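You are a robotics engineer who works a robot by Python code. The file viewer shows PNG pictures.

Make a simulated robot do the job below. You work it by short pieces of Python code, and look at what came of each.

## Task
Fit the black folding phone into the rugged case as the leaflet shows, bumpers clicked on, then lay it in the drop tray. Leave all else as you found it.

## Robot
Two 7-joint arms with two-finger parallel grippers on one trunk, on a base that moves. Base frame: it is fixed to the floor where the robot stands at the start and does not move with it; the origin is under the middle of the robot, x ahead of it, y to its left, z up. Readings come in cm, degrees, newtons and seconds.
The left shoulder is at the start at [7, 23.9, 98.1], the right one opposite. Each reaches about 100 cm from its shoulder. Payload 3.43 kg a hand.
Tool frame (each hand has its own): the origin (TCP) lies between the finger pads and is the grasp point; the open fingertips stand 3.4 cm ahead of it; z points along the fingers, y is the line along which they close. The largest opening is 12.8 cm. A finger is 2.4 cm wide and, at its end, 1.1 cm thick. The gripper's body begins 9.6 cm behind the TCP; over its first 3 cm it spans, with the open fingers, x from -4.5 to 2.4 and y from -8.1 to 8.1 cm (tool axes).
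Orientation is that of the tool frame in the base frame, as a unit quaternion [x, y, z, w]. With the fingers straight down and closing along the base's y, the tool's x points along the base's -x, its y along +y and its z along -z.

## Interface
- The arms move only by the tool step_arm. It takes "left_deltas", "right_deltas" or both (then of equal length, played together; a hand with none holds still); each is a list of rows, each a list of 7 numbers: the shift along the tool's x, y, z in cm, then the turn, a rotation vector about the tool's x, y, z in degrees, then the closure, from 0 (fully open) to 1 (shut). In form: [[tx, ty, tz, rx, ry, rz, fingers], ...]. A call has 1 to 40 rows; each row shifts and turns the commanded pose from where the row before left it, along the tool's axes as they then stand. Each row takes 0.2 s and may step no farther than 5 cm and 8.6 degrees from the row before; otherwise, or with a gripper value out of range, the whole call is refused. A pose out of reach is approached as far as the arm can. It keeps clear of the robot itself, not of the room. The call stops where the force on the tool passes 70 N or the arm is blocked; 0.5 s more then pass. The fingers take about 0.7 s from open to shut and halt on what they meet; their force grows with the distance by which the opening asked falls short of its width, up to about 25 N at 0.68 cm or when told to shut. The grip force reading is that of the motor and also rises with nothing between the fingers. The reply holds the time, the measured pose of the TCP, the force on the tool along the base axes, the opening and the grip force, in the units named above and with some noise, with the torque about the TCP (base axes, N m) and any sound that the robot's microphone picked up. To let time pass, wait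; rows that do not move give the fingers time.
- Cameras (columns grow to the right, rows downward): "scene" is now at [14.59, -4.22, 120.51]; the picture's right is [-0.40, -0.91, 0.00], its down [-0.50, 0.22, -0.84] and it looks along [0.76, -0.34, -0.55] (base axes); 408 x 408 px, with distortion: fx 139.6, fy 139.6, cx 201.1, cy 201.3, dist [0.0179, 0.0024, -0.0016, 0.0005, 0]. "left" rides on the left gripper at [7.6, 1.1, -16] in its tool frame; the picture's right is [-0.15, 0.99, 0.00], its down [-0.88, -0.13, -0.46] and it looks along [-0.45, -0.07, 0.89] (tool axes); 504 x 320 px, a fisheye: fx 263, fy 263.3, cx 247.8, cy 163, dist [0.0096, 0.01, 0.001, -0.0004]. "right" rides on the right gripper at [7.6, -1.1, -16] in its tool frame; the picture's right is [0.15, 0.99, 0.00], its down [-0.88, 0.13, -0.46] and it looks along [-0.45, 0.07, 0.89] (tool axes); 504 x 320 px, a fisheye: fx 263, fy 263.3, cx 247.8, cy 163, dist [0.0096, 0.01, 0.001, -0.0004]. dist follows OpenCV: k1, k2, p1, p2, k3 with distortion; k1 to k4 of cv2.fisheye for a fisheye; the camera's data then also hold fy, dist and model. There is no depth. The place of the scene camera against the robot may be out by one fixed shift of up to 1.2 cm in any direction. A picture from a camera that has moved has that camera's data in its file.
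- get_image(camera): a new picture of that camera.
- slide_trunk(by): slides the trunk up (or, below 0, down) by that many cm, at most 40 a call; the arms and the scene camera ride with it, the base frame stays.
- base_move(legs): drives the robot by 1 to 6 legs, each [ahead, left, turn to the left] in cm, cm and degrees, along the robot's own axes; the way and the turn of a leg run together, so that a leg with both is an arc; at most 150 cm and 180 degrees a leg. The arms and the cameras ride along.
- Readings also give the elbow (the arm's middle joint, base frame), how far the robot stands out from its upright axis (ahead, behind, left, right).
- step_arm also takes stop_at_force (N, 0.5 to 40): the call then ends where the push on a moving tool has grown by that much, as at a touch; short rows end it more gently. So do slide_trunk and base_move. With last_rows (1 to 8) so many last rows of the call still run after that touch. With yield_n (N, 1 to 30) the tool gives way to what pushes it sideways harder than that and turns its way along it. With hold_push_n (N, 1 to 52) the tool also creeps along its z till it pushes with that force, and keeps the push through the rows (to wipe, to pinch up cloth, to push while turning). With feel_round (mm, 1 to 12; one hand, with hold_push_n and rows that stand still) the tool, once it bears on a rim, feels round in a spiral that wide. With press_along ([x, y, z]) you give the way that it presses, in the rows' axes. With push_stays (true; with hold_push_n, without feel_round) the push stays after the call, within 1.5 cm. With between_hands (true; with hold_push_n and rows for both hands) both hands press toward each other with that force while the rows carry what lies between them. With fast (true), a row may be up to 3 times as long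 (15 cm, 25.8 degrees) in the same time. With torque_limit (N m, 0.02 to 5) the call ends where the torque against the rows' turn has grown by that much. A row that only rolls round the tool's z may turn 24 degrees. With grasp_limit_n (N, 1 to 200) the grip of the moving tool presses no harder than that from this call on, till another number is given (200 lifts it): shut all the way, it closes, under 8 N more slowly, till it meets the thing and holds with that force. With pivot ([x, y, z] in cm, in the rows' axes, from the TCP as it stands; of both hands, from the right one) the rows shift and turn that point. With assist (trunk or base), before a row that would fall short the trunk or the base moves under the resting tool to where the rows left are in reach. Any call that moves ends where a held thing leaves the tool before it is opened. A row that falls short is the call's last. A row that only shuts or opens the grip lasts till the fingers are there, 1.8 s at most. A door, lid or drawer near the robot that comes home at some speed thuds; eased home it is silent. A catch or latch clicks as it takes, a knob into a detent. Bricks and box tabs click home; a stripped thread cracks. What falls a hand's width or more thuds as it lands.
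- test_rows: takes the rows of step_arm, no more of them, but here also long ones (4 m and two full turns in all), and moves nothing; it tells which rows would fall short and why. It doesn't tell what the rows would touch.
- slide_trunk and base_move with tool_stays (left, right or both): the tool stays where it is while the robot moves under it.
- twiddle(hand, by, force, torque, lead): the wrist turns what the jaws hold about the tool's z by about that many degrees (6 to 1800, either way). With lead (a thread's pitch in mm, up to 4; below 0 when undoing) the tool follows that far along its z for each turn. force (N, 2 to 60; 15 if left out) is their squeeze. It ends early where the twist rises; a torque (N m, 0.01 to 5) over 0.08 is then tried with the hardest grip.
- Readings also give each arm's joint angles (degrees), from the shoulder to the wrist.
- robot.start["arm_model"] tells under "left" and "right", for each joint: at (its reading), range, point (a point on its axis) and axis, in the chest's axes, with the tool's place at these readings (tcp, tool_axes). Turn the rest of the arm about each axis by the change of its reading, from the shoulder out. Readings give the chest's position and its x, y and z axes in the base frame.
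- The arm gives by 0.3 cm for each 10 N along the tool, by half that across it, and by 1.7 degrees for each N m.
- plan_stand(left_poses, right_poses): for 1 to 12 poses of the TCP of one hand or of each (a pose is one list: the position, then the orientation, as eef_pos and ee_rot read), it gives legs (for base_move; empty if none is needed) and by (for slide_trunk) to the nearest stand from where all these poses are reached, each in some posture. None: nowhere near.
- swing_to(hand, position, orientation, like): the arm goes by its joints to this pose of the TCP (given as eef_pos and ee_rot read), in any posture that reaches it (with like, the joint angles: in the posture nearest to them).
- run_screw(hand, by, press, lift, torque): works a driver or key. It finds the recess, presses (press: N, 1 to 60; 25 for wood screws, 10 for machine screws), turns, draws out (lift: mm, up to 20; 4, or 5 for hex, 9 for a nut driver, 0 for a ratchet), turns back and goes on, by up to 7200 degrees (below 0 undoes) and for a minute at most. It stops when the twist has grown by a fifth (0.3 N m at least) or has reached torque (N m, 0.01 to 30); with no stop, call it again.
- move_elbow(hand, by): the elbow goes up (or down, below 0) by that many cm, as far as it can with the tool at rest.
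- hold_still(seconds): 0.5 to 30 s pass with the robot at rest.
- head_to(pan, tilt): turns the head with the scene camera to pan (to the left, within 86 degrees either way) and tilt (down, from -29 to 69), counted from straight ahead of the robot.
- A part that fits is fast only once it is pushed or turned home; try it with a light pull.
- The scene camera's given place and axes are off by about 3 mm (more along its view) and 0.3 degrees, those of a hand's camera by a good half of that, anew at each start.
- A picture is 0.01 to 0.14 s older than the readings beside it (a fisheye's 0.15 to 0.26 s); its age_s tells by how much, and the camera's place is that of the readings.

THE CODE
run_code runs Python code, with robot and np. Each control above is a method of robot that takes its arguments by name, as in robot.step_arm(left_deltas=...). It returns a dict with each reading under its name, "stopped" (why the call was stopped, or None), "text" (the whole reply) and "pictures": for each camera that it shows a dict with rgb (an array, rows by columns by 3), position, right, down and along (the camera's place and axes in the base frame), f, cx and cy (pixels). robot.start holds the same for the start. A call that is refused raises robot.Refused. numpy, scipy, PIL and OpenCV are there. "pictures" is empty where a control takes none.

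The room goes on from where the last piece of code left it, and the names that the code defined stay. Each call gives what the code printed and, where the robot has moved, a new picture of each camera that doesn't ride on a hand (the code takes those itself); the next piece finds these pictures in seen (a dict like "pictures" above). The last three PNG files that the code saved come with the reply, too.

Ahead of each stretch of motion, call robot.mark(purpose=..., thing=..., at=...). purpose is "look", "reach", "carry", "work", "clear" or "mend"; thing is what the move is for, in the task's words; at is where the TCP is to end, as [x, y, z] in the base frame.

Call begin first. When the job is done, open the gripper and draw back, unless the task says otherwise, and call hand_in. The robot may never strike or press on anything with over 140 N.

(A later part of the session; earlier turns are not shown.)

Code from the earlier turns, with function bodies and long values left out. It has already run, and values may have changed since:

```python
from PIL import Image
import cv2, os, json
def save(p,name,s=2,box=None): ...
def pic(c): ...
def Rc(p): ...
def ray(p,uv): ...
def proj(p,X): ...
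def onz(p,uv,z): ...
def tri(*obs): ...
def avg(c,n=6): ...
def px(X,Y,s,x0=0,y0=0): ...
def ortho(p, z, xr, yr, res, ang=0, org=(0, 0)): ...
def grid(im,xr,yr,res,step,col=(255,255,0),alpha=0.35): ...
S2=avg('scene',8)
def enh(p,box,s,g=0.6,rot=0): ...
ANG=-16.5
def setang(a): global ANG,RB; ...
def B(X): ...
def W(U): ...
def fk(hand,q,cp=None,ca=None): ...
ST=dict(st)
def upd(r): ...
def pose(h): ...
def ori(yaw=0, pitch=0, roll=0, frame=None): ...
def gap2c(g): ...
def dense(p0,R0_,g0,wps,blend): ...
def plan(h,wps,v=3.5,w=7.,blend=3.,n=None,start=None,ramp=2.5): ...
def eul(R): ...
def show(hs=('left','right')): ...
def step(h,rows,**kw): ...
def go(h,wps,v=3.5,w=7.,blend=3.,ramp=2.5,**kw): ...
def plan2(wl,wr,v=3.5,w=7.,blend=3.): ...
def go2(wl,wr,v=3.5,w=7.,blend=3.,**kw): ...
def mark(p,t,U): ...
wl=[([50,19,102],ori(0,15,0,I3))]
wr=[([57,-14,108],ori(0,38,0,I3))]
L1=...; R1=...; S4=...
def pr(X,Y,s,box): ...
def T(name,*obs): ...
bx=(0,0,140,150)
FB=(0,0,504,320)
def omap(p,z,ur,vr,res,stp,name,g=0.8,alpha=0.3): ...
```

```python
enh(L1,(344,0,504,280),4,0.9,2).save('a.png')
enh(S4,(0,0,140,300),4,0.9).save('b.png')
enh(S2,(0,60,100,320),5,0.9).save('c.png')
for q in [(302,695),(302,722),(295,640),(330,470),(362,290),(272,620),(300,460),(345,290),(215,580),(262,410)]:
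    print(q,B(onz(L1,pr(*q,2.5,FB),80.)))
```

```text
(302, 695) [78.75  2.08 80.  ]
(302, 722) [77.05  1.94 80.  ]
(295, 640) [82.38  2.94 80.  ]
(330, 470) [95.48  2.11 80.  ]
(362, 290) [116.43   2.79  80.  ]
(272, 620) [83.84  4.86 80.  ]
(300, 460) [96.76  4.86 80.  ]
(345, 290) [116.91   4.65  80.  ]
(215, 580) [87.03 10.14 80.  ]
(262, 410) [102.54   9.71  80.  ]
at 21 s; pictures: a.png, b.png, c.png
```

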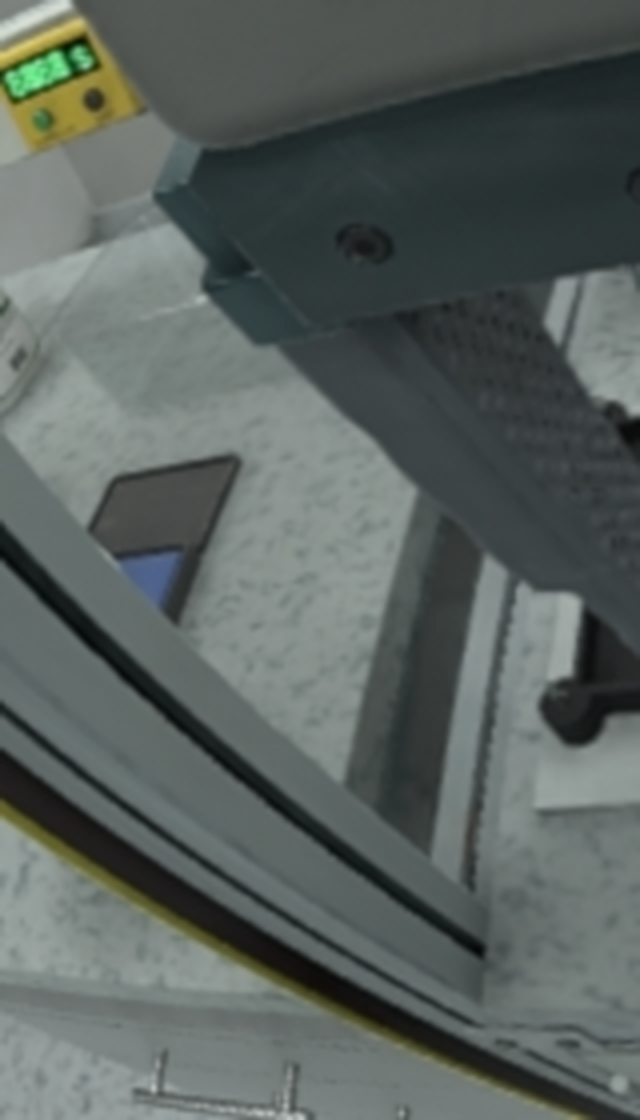

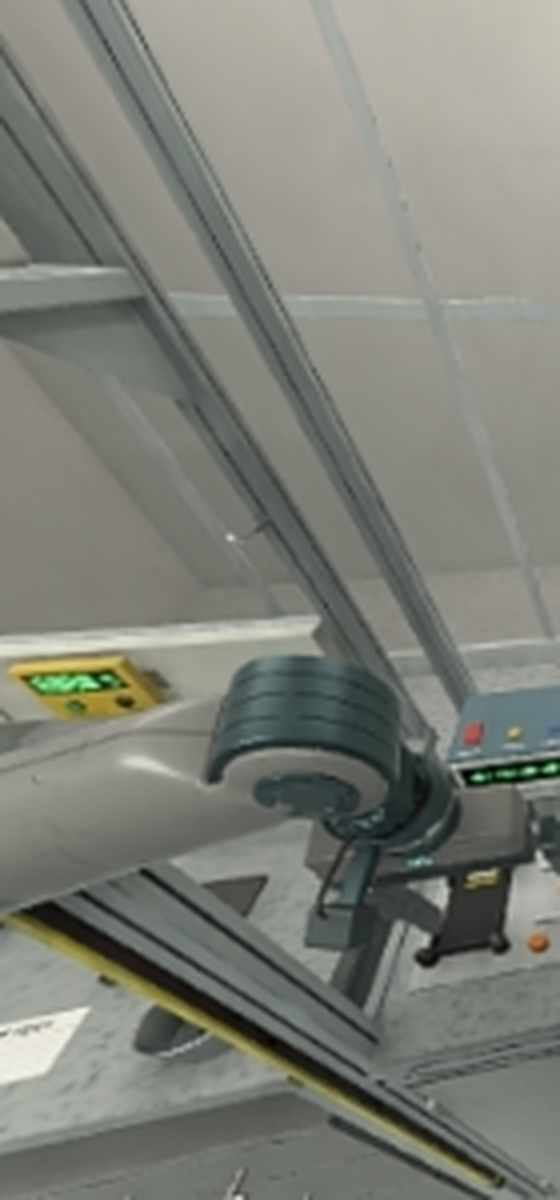

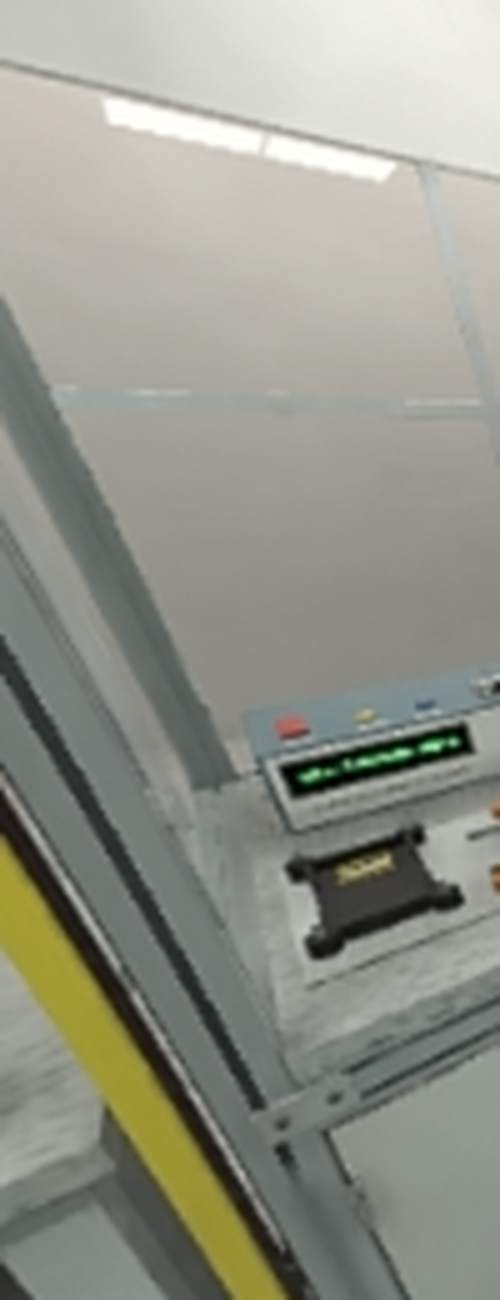

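```python
def rob():
    x,y,h=ST['robot x, y, heading'];U=B([x,y,0]);return np.array([U[0],U[1],h-ANG])
def legs_to(*tg):
    c=rob();out=[]
    for t in tg:
        t=np.array(t,float);th=t[2]-c[2];m=np.radians(c[2]+th/2);d=t[:2]-c[:2];s=np.sinc(np.radians(th)/2/np.pi)
        out.append([float((np.cos(m)*d[0]+np.sin(m)*d[1])/s),float((-np.sin(m)*d[0]+np.cos(m)*d[1])/s),float(th)]);c=t
    return out
lg=legs_to((25.5,-55,0),(38.5,-97,20));print(rob(),lg)
mark('reach','black folding phone',[97,-91,108])
upd(robot.base_move(legs=lg));show();print(rob())
S5=avg('scene',8);L2=avg('left');R2=avg('right')
save(S5,'a.png',3);enh(L2,FB,2.5,0.8,2).save('b.png');enh(R2,FB,2.5,0.8,2).save('c.png')
```

```text
[ 28.46 -37.39  -0.3 ] [[-2.9176654614630135, -17.620674830079775, 0.29999999999999716], [5.537347414530959, -43.84159506313878, 20.0]]
t 25.4 stopped: None
left bench [ 78.88 -62.57 102.08] ypr [20.02 15.05 -0.37] F [ 1.29 -0.42 -0.1 ] T [0.03 0.02 0.  ] gap 12.8 grip 0.0 elbow [ 57.62 -35.83 117.87] q [78.7, 44.7, -72.2, 134.3, 75.5, -101.5, 85.2]
right bench [ 96.57 -91.03 108.27] ypr [20.16 37.95 -0.35] F [ 0.19  0.06 -0.1 ] T [0.02 0.01 0.06] gap 12.81 grip 0.0 elbow [  94.71 -127.42  130.37] q [102.1, 37.2, -96.7, 134.5, -120.4, 89.2, -81.4]
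  > stops so far: 1
[ 38.64 -97.72  20.2 ]
at 25 s; pictures: scene, a.png, b.png, c.png
```

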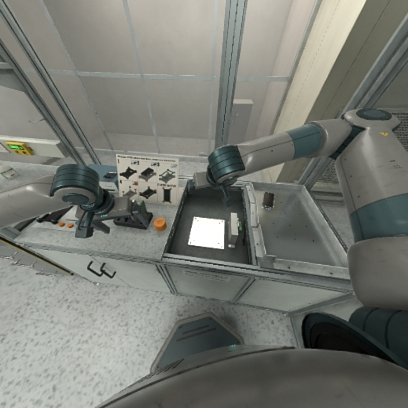

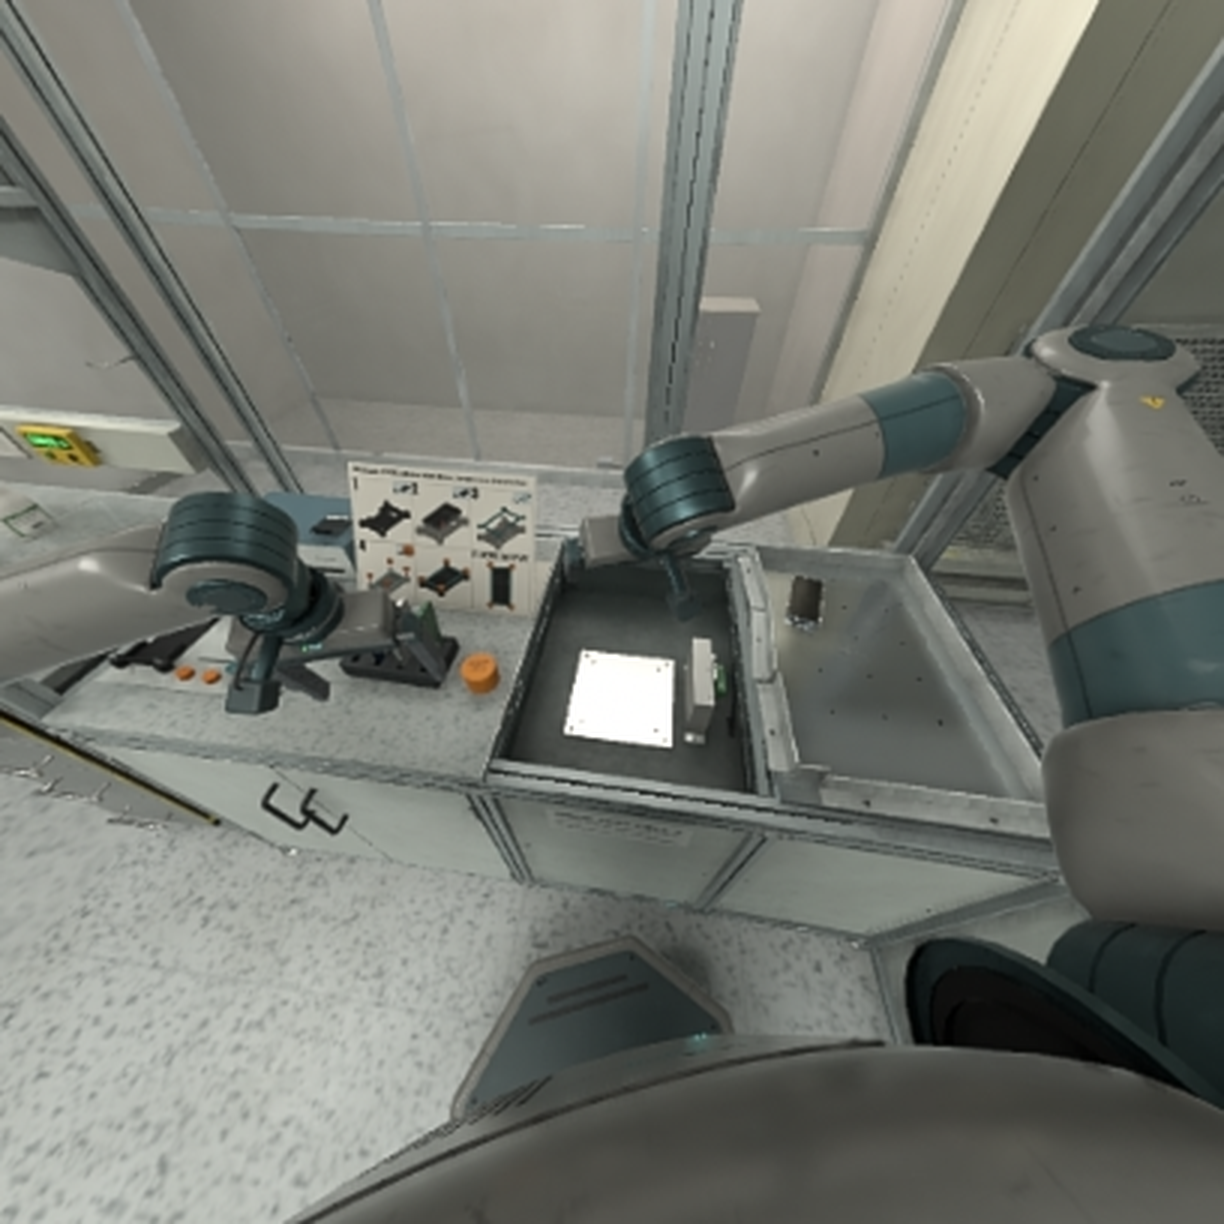

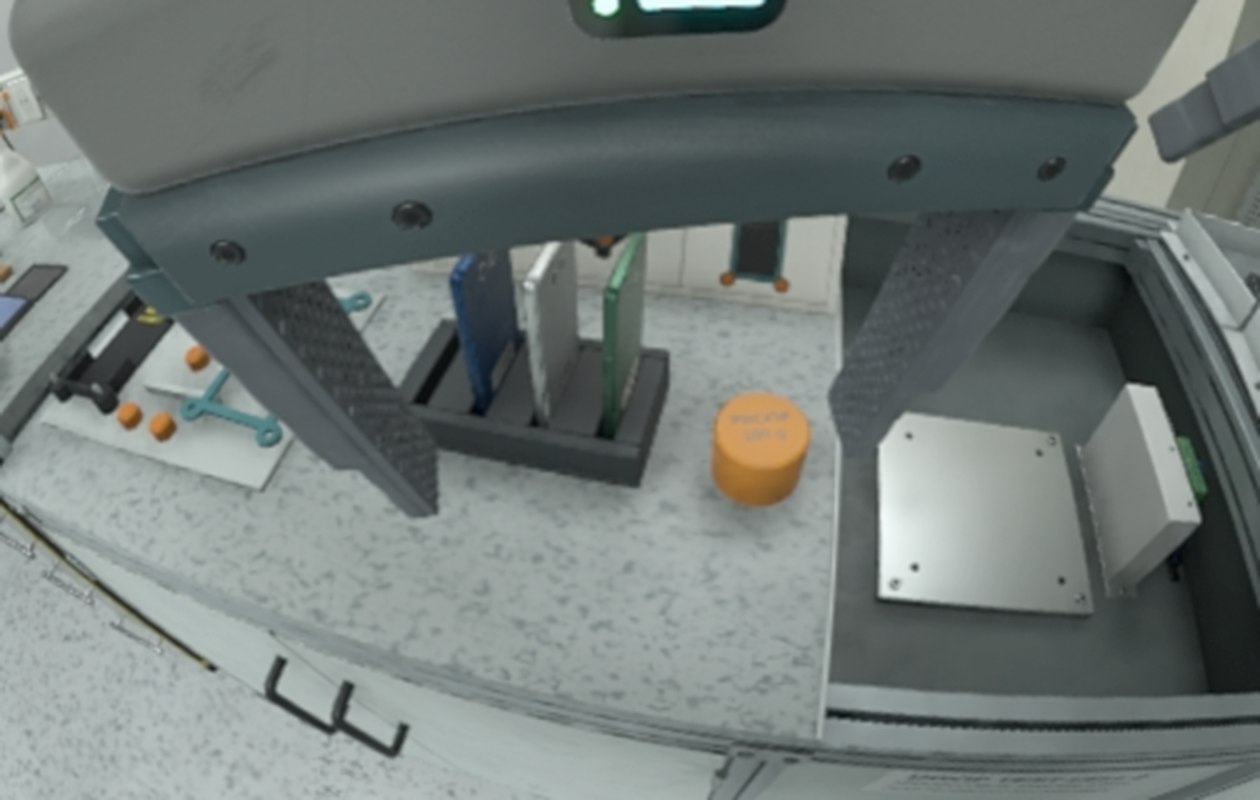

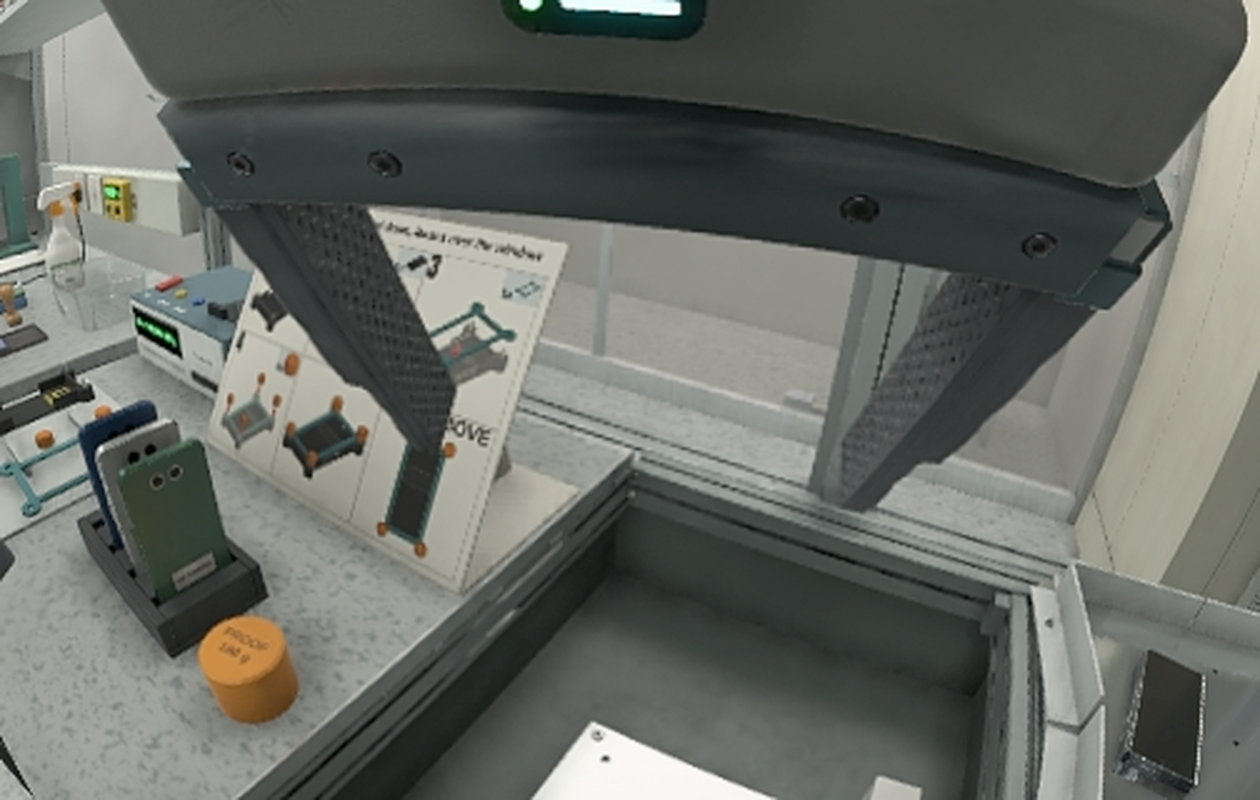

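```python
enh(R2,(0,0,90,100),11,0.7,2).save('a.png')
enh(R2,(390,60,480,170),10,0.7,2).save('b.png')
enh(S5,(235,170,360,285),9,0.8).save('c.png')
```

```text
at 25 s; pictures: a.png, b.png, c.png
```

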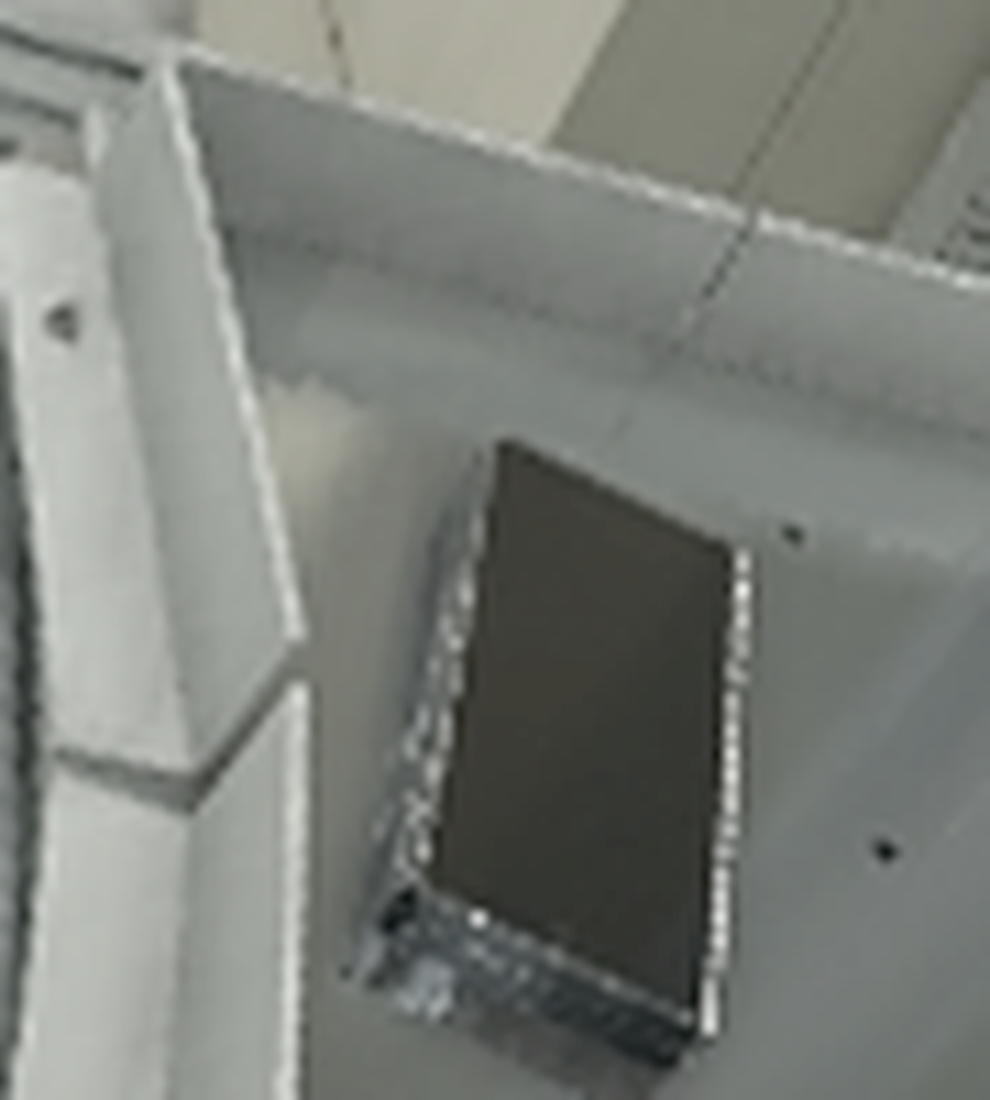

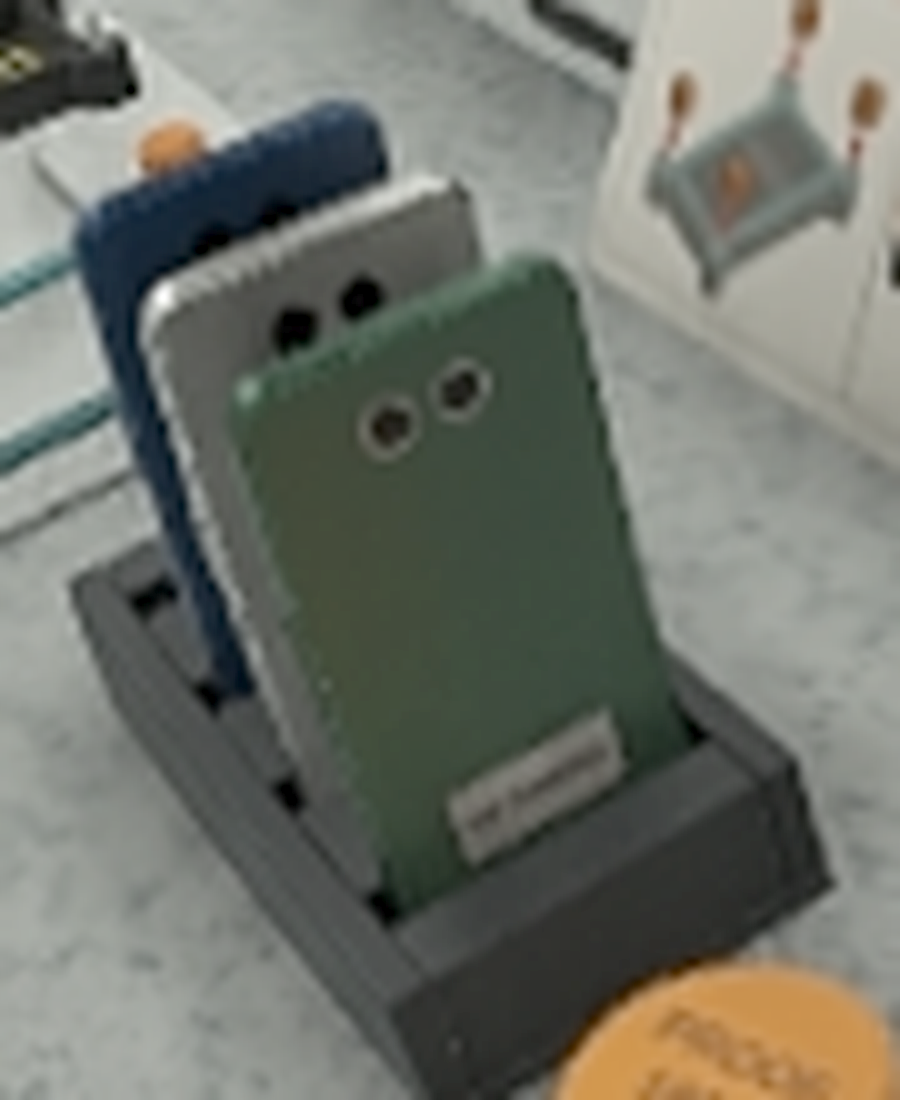

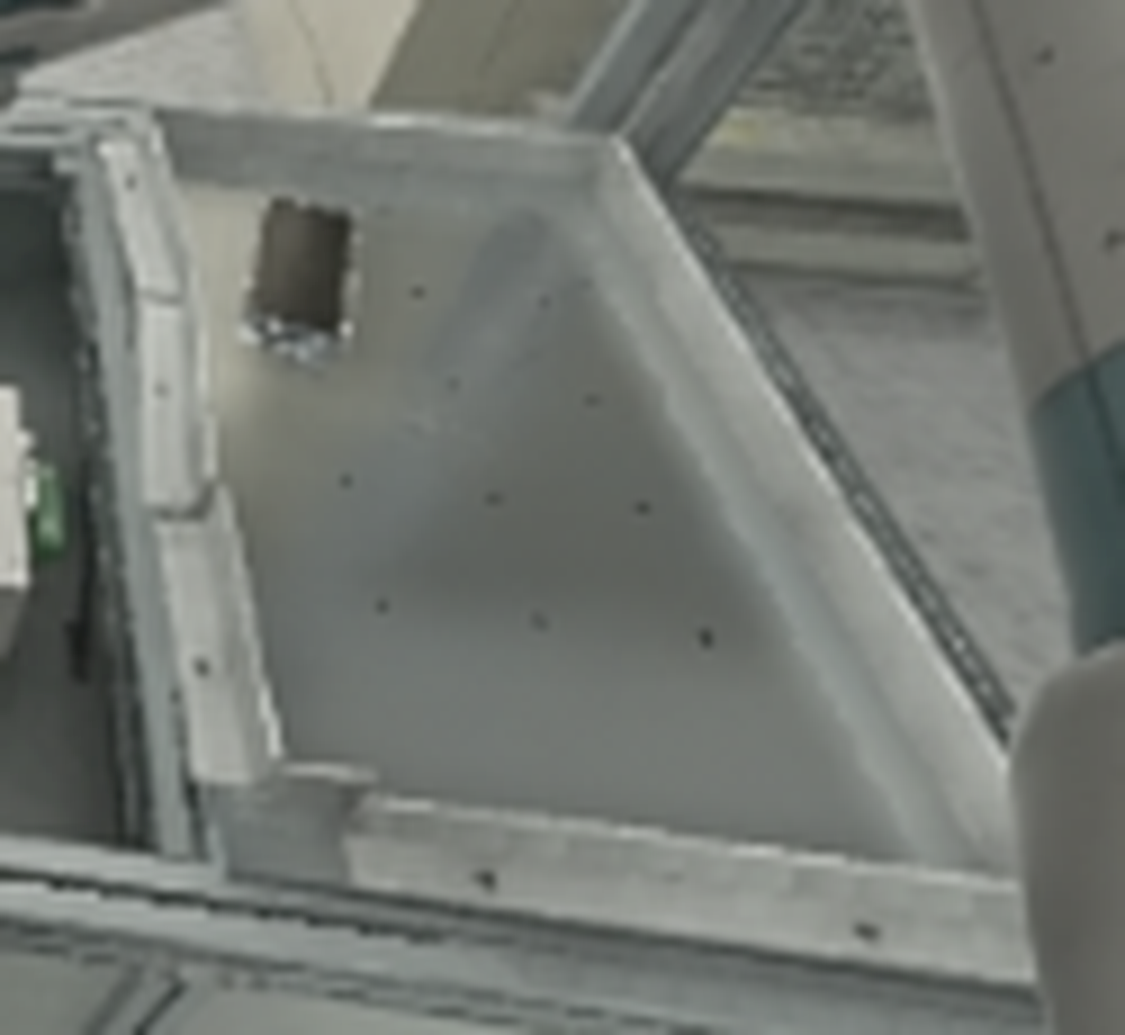

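```python
b2=(0,0,90,100)
fl=T('far-left',(R2,pr(500,440,11,b2)),(S5,px(274,200,9,235,170)),(R1,pr(842,238,7,bx)))
fr=T('far-right',(R2,pr(745,550,11,b2)),(S5,px(356,208,9,235,170)),(R1,pr(932,259,7,bx)))
nl=T('near-left',(R2,pr(415,880,11,b2)),(S5,px(246,315,9,235,170)))
nr=T('near-right',(R2,pr(712,1025,11,b2)),(S5,px(345,333,9,235,170)))
T('hole',(R2,pr(885,852,11,b2)),(S5,px(418,291,9,235,170)))
T('wall corner top',(R2,pr(165,50,11,b2)),(S5,px(152,108,9,235,170)),(R1,pr(675,103,7,bx)))
T('gusset top',(R2,pr(300,652,11,b2)),(R1,pr(895,322,7,bx)))
T('screw',(R2,pr(62,322,11,b2)),(R1,pr(686,230,7,bx)),(S5,px(130,181,9,235,170)))
for q in [(500,440),(745,550),(415,880),(712,1025)]: print(B(onz(R2,pr(*q,11,b2),82.)))
for q in [(152,108),(620,137),(285,762),(1010,745)]: print(B(onz(S5,px(*q,9,235,170),84.)))
```

```text
far-left [ 130.82 -127.62   80.87] [[1.1, -2.2], [0.1, -1.3], [-0.5, -1.1]]
far-right [ 129.33 -133.27   81.29] [[1.7, -0.6], [0.4, -0.5], [-0.5, -0.3]]
near-left [ 116.95 -123.21   81.64] [[1.1, -3.4], [0.1, -1.0]]
near-right [ 115.34 -129.17   82.01] [[0.6, -1.7], [0.1, -0.5]]
hole [ 121.78 -135.8    80.67] [[0.5, -2.2], [0.0, -0.7]]
wall corner top [ 137.33 -118.62   83.68] [[1.1, -1.7], [0.1, -1.2], [-0.6, -1.3]]
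gusset top [ 120.02 -120.05   83.8 ] [[0.1, -0.8], [0.1, 0.5]]
screw [ 131.77 -117.34   80.2 ] [[1.1, -1.4], [-0.3, -0.4], [0.2, -0.7]]
[ 130.17 -127.13   82.  ]
[ 128.78 -133.15   82.  ]
[ 117.5  -123.28   82.  ]
[ 115.8  -129.41   82.  ]
[ 135.4  -118.29   84.  ]
[ 136.46 -152.28   84.  ]
[  83.1 -118.9   84. ]
[  89.2  -153.21   84.  ]
at 25 s; pictures: none, as the robot has not moved
```

```python
def test(h,wps,**kw):
    rows=plan(h,wps,**kw);t=robot.test_rows(**{h+'_deltas':rows})['text'];print(len(rows),t);return t.startswith('every row')
wps=[(W([121.5,-127.8,93]),ori(-16.5),gap2c(10))]
if test('right',wps):
    mark('reach','black folding phone',[123,-128.2,84])
    go('right',wps)
    R3=avg('right',8);L3=avg('left',4)
    enh(R3,FB,2.5,0.7,2).save('a.png');enh(R3,(170,30,330,210),6,0.6,2).save('b.png')
```

```text
16 every row is in reach
t 29.7 stopped: None
right bench [ 121.63 -128.09   93.06] ypr [-16.7    0.03  -0.11] F [0.39 1.07 0.4 ] T [0.01 0.03 0.01] gap 10.01 grip 0.1 elbow [  90.07 -140.27  121.89] q [89.1, 55.8, -98.9, 63.3, -86.3, 81.1, -136.1]
  > right joints allow a turn about the tool's z of: [310.0, -30.0]
  > stops so far: 1
at 30 s; pictures: scene, a.png, b.png
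```

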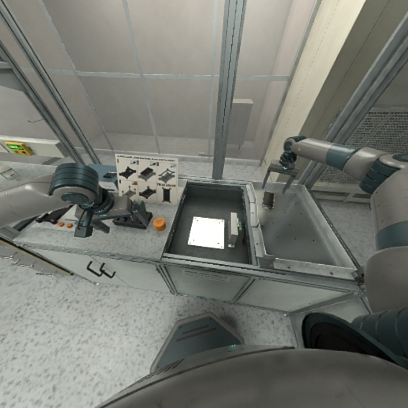

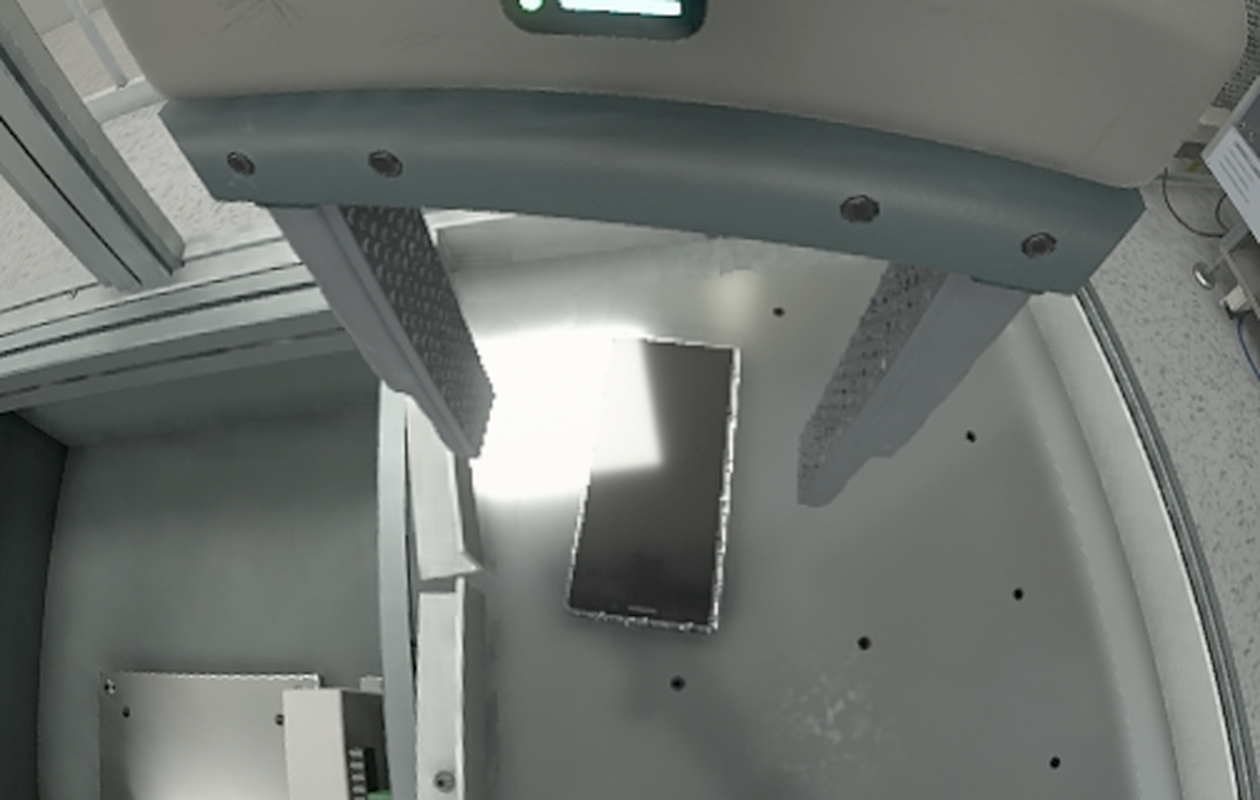

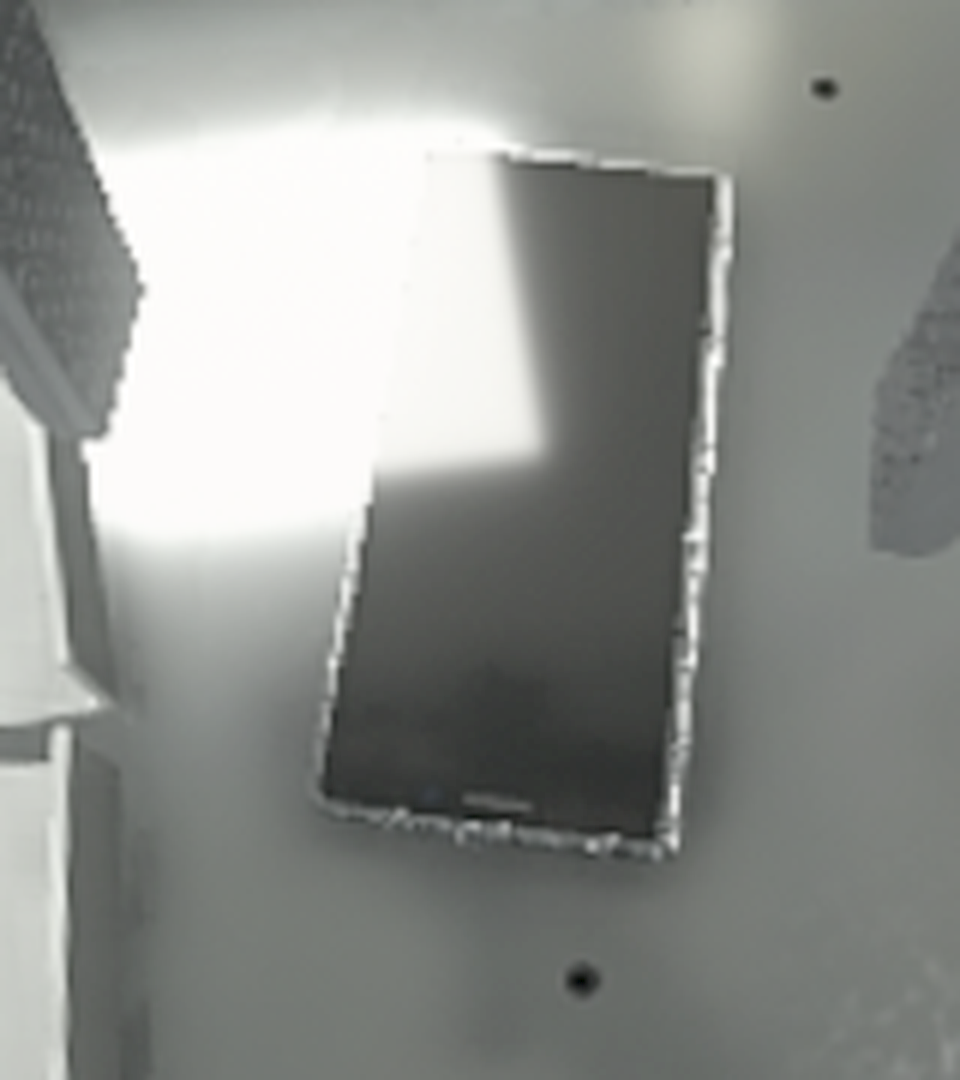

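```python
b3=(170,30,330,210)
fl=T('far-left',(R2,pr(503,442,11,b2)),(R3,pr(429,153,6,b3)))
fr=T('far-right',(R2,pr(735,552,11,b2)),(R3,pr(717,178,6,b3)))
nl=T('near-left',(R2,pr(428,880,11,b2)),(R3,pr(323,796,6,b3)))
nr=T('near-right',(R2,pr(700,1018,11,b2)),(R3,pr(664,840,6,b3)))
T('hole',(R2,pr(885,852,11,b2)),(R3,pr(970,436,2.5,FB)))
T('hole2',(R2,pr(793,534,11,b2)),(R3,pr(824,88,6,b3)))
def lmap(p,z,c,yaw,half,res,name=None,stp=1,g=0.7,alpha=0.25):
    o=W([c[0],c[1],0]);ur=(-half[0],half[0]);vr=(-half[1],half[1])
    im=ortho(p,z,ur,vr,res,ANG+yaw,o[:2]);im=(255*(im/255.)**g).astype(np.uint8)
    if stp: im=grid(im,ur,vr,res,stp,alpha=alpha)
    if name: Image.fromarray(im).save(name)
    return im
for z in (81.5,82,82.5):
    C=np.array([B(onz(R3,pr(*q,6,b3),z)) for q in [(429,153),(717,178),(323,796),(664,840)]]);d=C[0]+C[1]-C[2]-C[3]
    print(z,C.mean(0),np.degrees(np.arctan2(d[1],d[0])),np.linalg.norm(d)/2,np.linalg.norm(C[0]-C[1]),np.linalg.norm(C[2]-C[3]))
lmap(R3,82,(123,-128.2),-16.5,(10,9),0.02,'a.png');
```

```text
far-left [ 131.47 -128.11   80.97] [[-0.2, -0.3], [0.5, 0.4]]
far-right [ 130.06 -134.01   80.9 ] [[-0.2, -0.2], [0.4, 0.3]]
near-left [ 118.64 -124.51   80.85] [[-0.4, -0.5], [1.0, 0.7]]
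near-right [ 117.   -130.39   80.78] [[-0.5, -0.4], [1.1, 0.7]]
hole [ 125.57 -143.48   77.89] [[-13.6, -3.2], [25.0, 3.3]]
hole2 [ 132.79 -137.25   79.7 ] [[-0.3, -0.3], [0.7, 0.5]]
81.5 [ 124.01 -129.27   81.5 ] -15.289354949114761 13.196240543646027 5.928508862422011 5.964089682018931
82 [ 123.83 -129.23   82.  ] -15.289354949114689 12.957178214956762 5.821108339552046 5.856044579083794
82.5 [ 123.65 -129.19   82.5 ] -15.28935494911473 12.718115886267565 5.713707816682059 5.747999476148654
at 30 s; pictures: a.png
```

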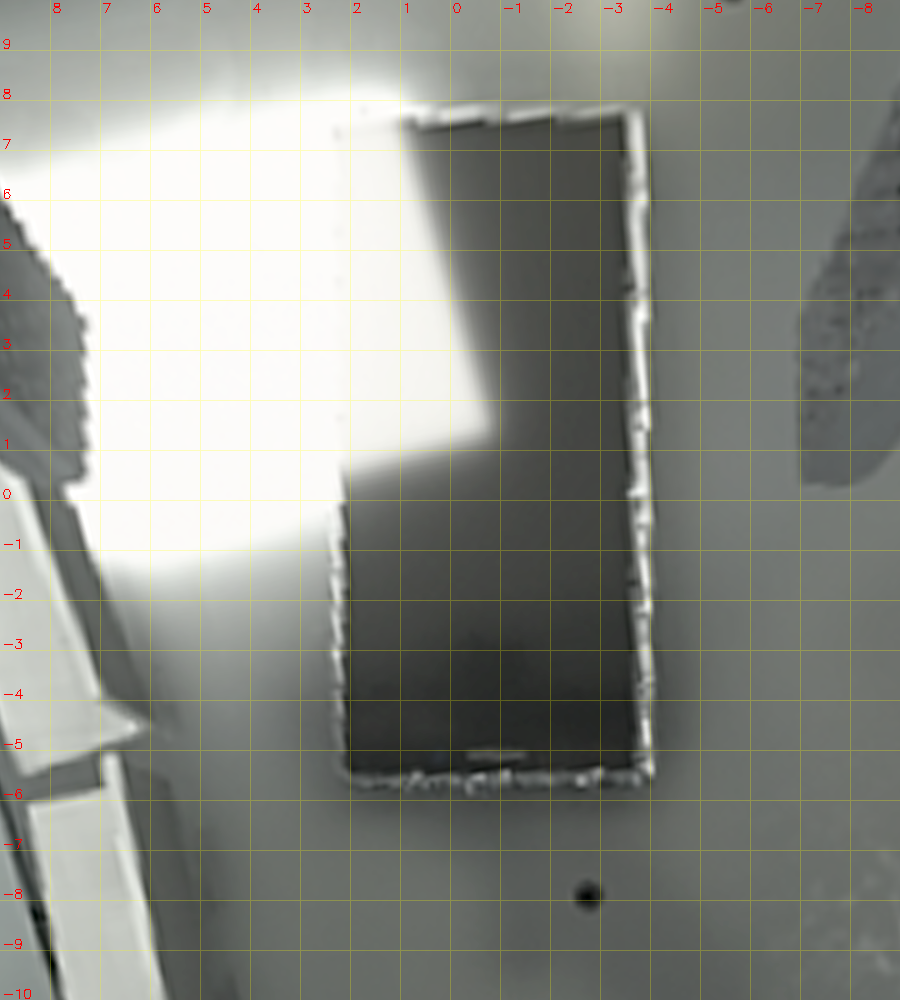

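```python
def snap(h,n=8):
    p=avg(h,n);p['tcp'],p['Rt']=pose(h);p['gap']=ST[h+'_finger_gap'];p['rob']=rob();return p
R3['tcp'],R3['Rt']=pose('right')
print('cam in tool',R3['Rt'].T@(R3['position']-R3['tcp']));print(np.round(R3['Rt'].T@Rc(R3),4).tolist())
print([pic('right')['position'] for _ in range(4)])
def overlay(p,polys,box,s,name,g=0.7,rot=2,pts=None):
    im=np.array(enh(p,box,s,g,0))
    for P,col in polys:
        P=np.array(P,float);Q=np.concatenate([np.linspace(P[i],P[i+1],12) for i in range(len(P)-1)])
        uv=(proj(p,Q)+0.5-np.array(box[:2]))*s-0.5
        cv2.polylines(im,[np.round(uv*16).astype(np.int32)],False,col,1,cv2.LINE_AA,4)
    Image.fromarray(np.ascontiguousarray(np.rot90(im,rot))).save(name)
def tl(p,X): return np.array(X,float)@p['Rt'].T+p['tcp']
pol=[]
for sg in(1,-1):
    y=sg*5.0
    pol.append((tl(R3,[[1.2,y,-5],[1.2,y,3.4],[-1.2,y,3.4],[-1.2,y,-5]]),(255,0,0)))
    pol.append((tl(R3,[[1.2,y,3.4],[1.2,y+sg*1.1,3.4],[1.2,y+sg*1.1,0]]),(0,255,0)))
overlay(R3,pol,(120,90,380,250),5,'a.png')
```

```text
cam in tool [  7.56  -1.07 -16.04]
[[0.1491, -0.8807, -0.4495], [0.9888, 0.1331, 0.0674], [0.0005, -0.4545, 0.8907]]
[array([  69.01, -156.07,  109.1 ]), array([  69.01, -156.07,  109.1 ]), array([  69.01, -156.07,  109.1 ]), array([  69.01, -156.07,  109.1 ])]
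at 30 s; pictures: a.png
```

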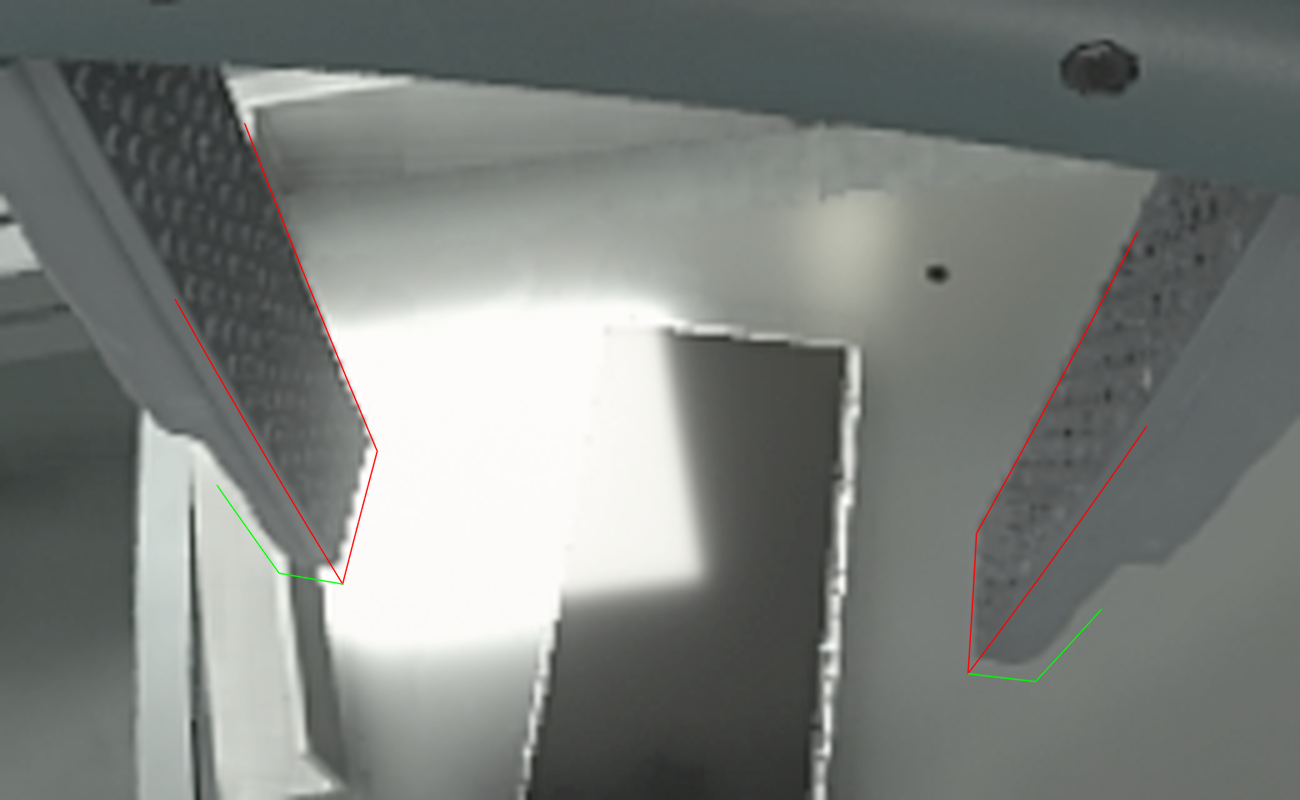

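```python
bc=(334,0,504,140)
for q in [(107,303),(232,195),(258,372),(383,262)]: print('notch',B(onz(R1,pr(*q,7,bc),82.2)))
c=np.array([124.1,-129.3])+0.8*np.array([np.cos(np.radians(-15.3)),np.sin(np.radians(-15.3))])
go('right',[(W([*c,88]),ori(-15.3),gap2c(8.6)),(W([*c,85.2]),ori(-15.3),gap2c(8.6))],v=2.5)
R4=snap('right');enh(R4,FB,2.5,0.7,2).save('a.png');b4=(150,0,350,230);enh(R4,b4,5,0.6,2).save('b.png')
```

```text
notch [93.06 -2.07 82.2 ]
notch [99.13 -2.03 82.2 ]
notch [93.1  -9.73 82.2 ]
notch [ 98.75 -10.04  82.2 ]
t 32.3 stopped: None
right bench [ 124.91 -129.32   85.17] ypr [-15.15  -0.29   0.15] F [-0.61 -0.72  0.  ] T [0.   0.03 0.02] gap 8.71 grip 0.0 elbow [  92.3  -135.45  117.66] q [80.2, 48.2, -97.9, 44.8, -83.5, 74.4, -148.7]
  > right joints allow a turn about the tool's z of: [320.0, -20.0]
  > stops so far: 1
at 32 s; pictures: scene, a.png, b.png
```

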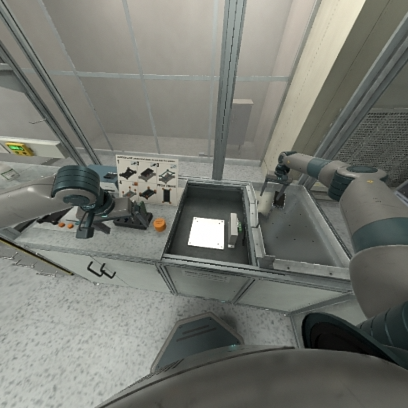

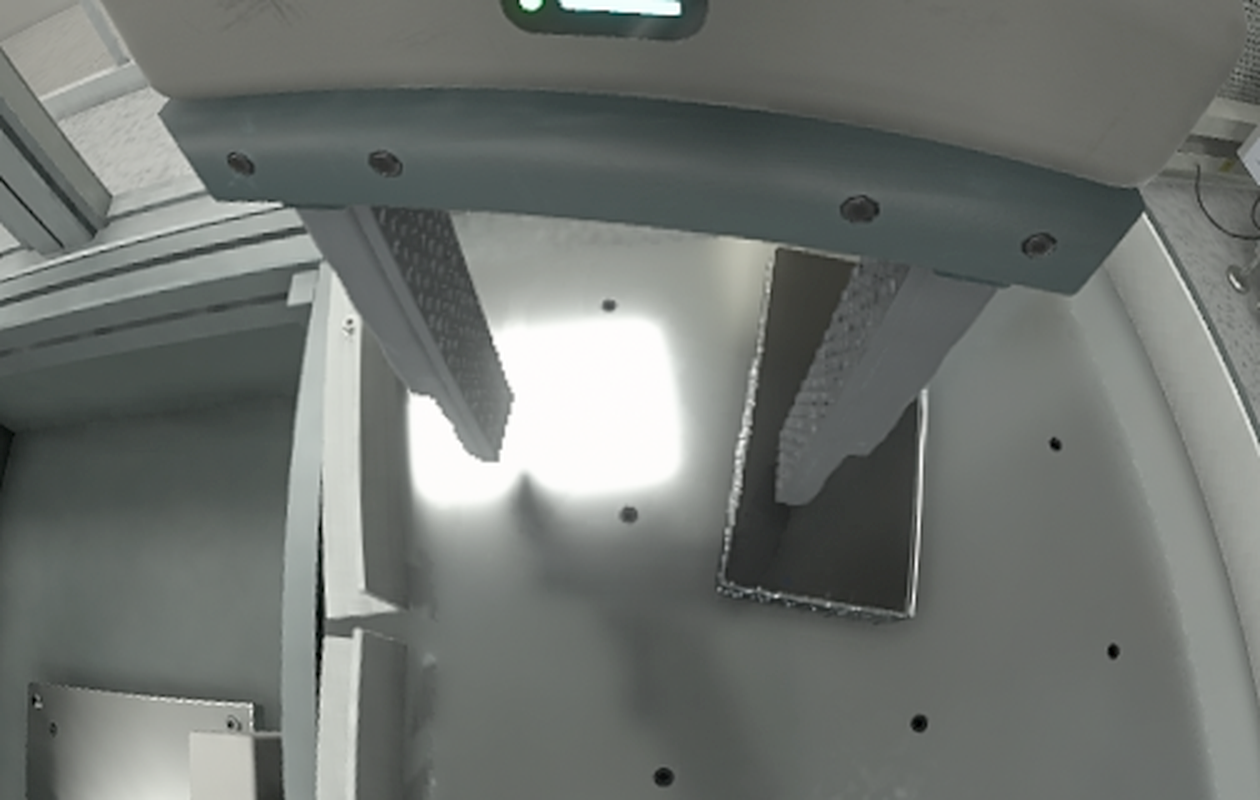

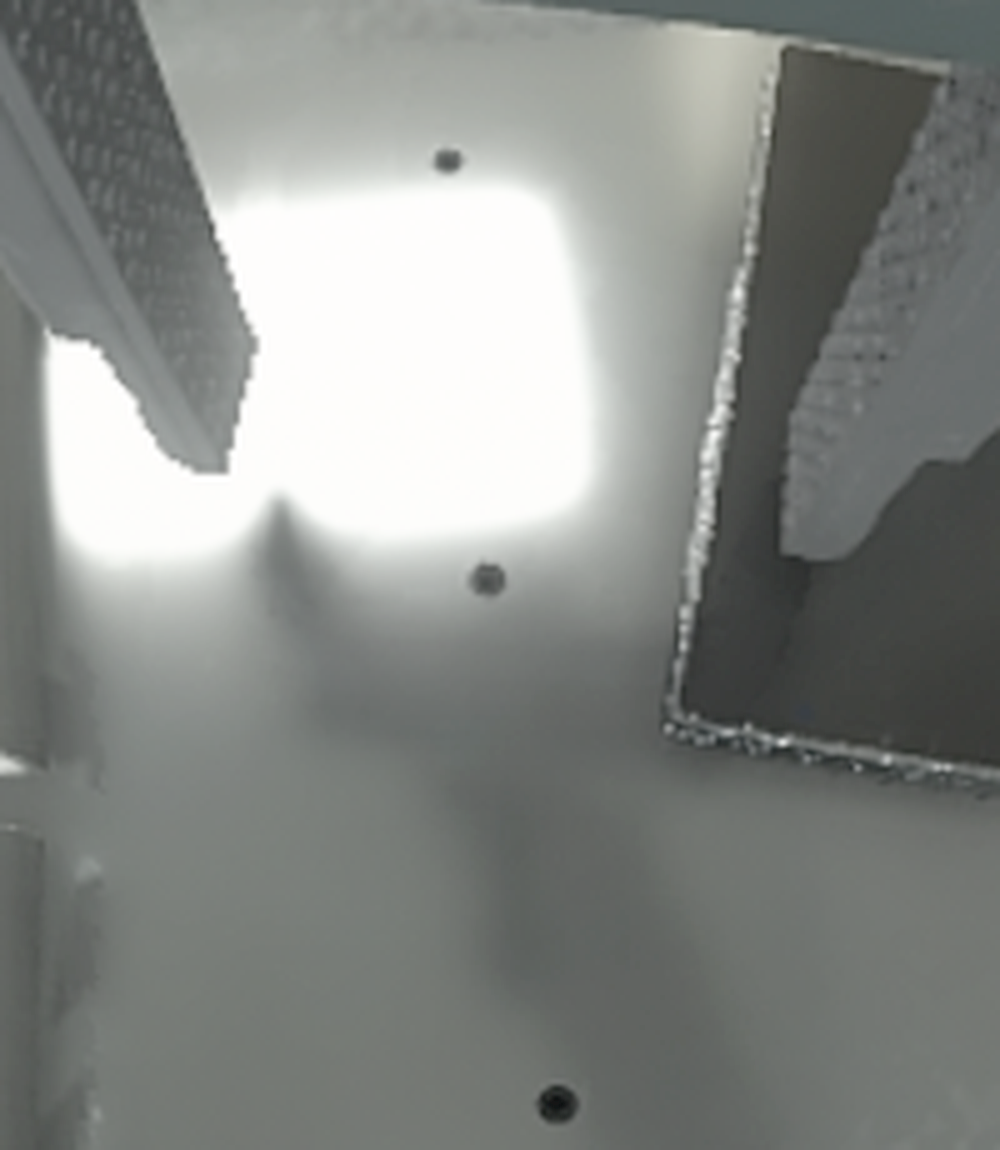

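```python
import time
print(ST['text'])
R5=snap('right');b5=(110,50,250,240)
print('diff',np.abs(R5['rgb'].astype(int)-R4['rgb']).mean())
enh(R5,b5,6,0.6,2).save('a.png')
def blob(p,uv,r=5,dark=True):
    g=p['rgb'].astype(float).mean(2);u,v=uv
    for it in range(3):
        x0,y0=int(round(u)),int(round(v));ys,xs=np.mgrid[y0-r:y0+r+1,x0-r:x0+r+1];w=g[ys,xs]
        bg=np.median(np.r_[w[0],w[-1],w[:,0],w[:,-1]]);d=(bg-w) if dark else (w-bg)
        d=np.clip(d-0.25*d.max(),0,0.4*d.max());u,v=(d*xs).sum()/d.sum(),(d*ys).sum()/d.sum()
    return (u,v)
for a,b in [((678,683),(663,777)),((864,643),(919,723)),((1018,594),(1113,651)),((970,436),(1055,444))]:
    T('hole',(R3,blob(R3,pr(*a,2.5,FB))),(R5,blob(R5,pr(*b,2.5,FB),6)))
```

```text
clock: 32.3
left_eef_pos: [55.61, -84.25, 102.1]
left_ee_rot: [-0.017, 0.991, 0.002, 0.131]
left_ft_force: [-0.5, 0.4, 0.1]
left_torque: [0.0, -0.01, -0.02]
left_finger_gap: 12.8
left_grip_force: 0.0
left_joint angles: [78.4, 44.8, -72.4, 134.4, 75.0, -101.4, 85.1]
left_elbow: [43.44, -51.94, 117.77]
right_eef_pos: [78.55, -161.73, 85.17]
right_ee_rot: [0.286, 0.958, 0.002, -0.002]
right_ft_force: [-0.8, -0.5, 0.0]
right_torque: [0.01, 0.03, 0.02]
right_finger_gap: 8.71
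right_grip_force: 0.0
right_joint angles: [80.2, 48.2, -97.9, 44.8, -83.5, 74.4, -148.7]
right_elbow: [45.65, -157.42, 117.66]
right joints allow a turn about the tool's z of: [320.0, -20.0]
trunk travel left (down, up): [-71.1, 22.9]
robot x, y, heading: [6.36, -104.9, 2.1]
stands out: [75.9, 29.9, 59.6, 65.9]
chest position: [6.89, -105.19, 123.47]
chest axes: [[0.9994, 0.0346, -0.0042], [-0.0346, 0.9994, 0.0008], [0.0042, -0.0007, 1.0]]
head pan, tilt: [-12.0, 45.0]
stops so far: 1
diff 0.570785796957672
hole [ 114.69 -128.88   77.89] [[-0.1, -0.0], [0.2, 0.0]]
hole [ 114.87 -137.86   78.42] [[-0.2, 0.1], [0.3, -0.2]]
hole [ 115.23 -146.73   78.7 ] [[-0.1, 0.2], [0.1, -0.3]]
hole [ 124.03 -146.51   79.07] [[0.0, 0.2], [-0.0, -0.3]]
at 32 s; pictures: a.png
```

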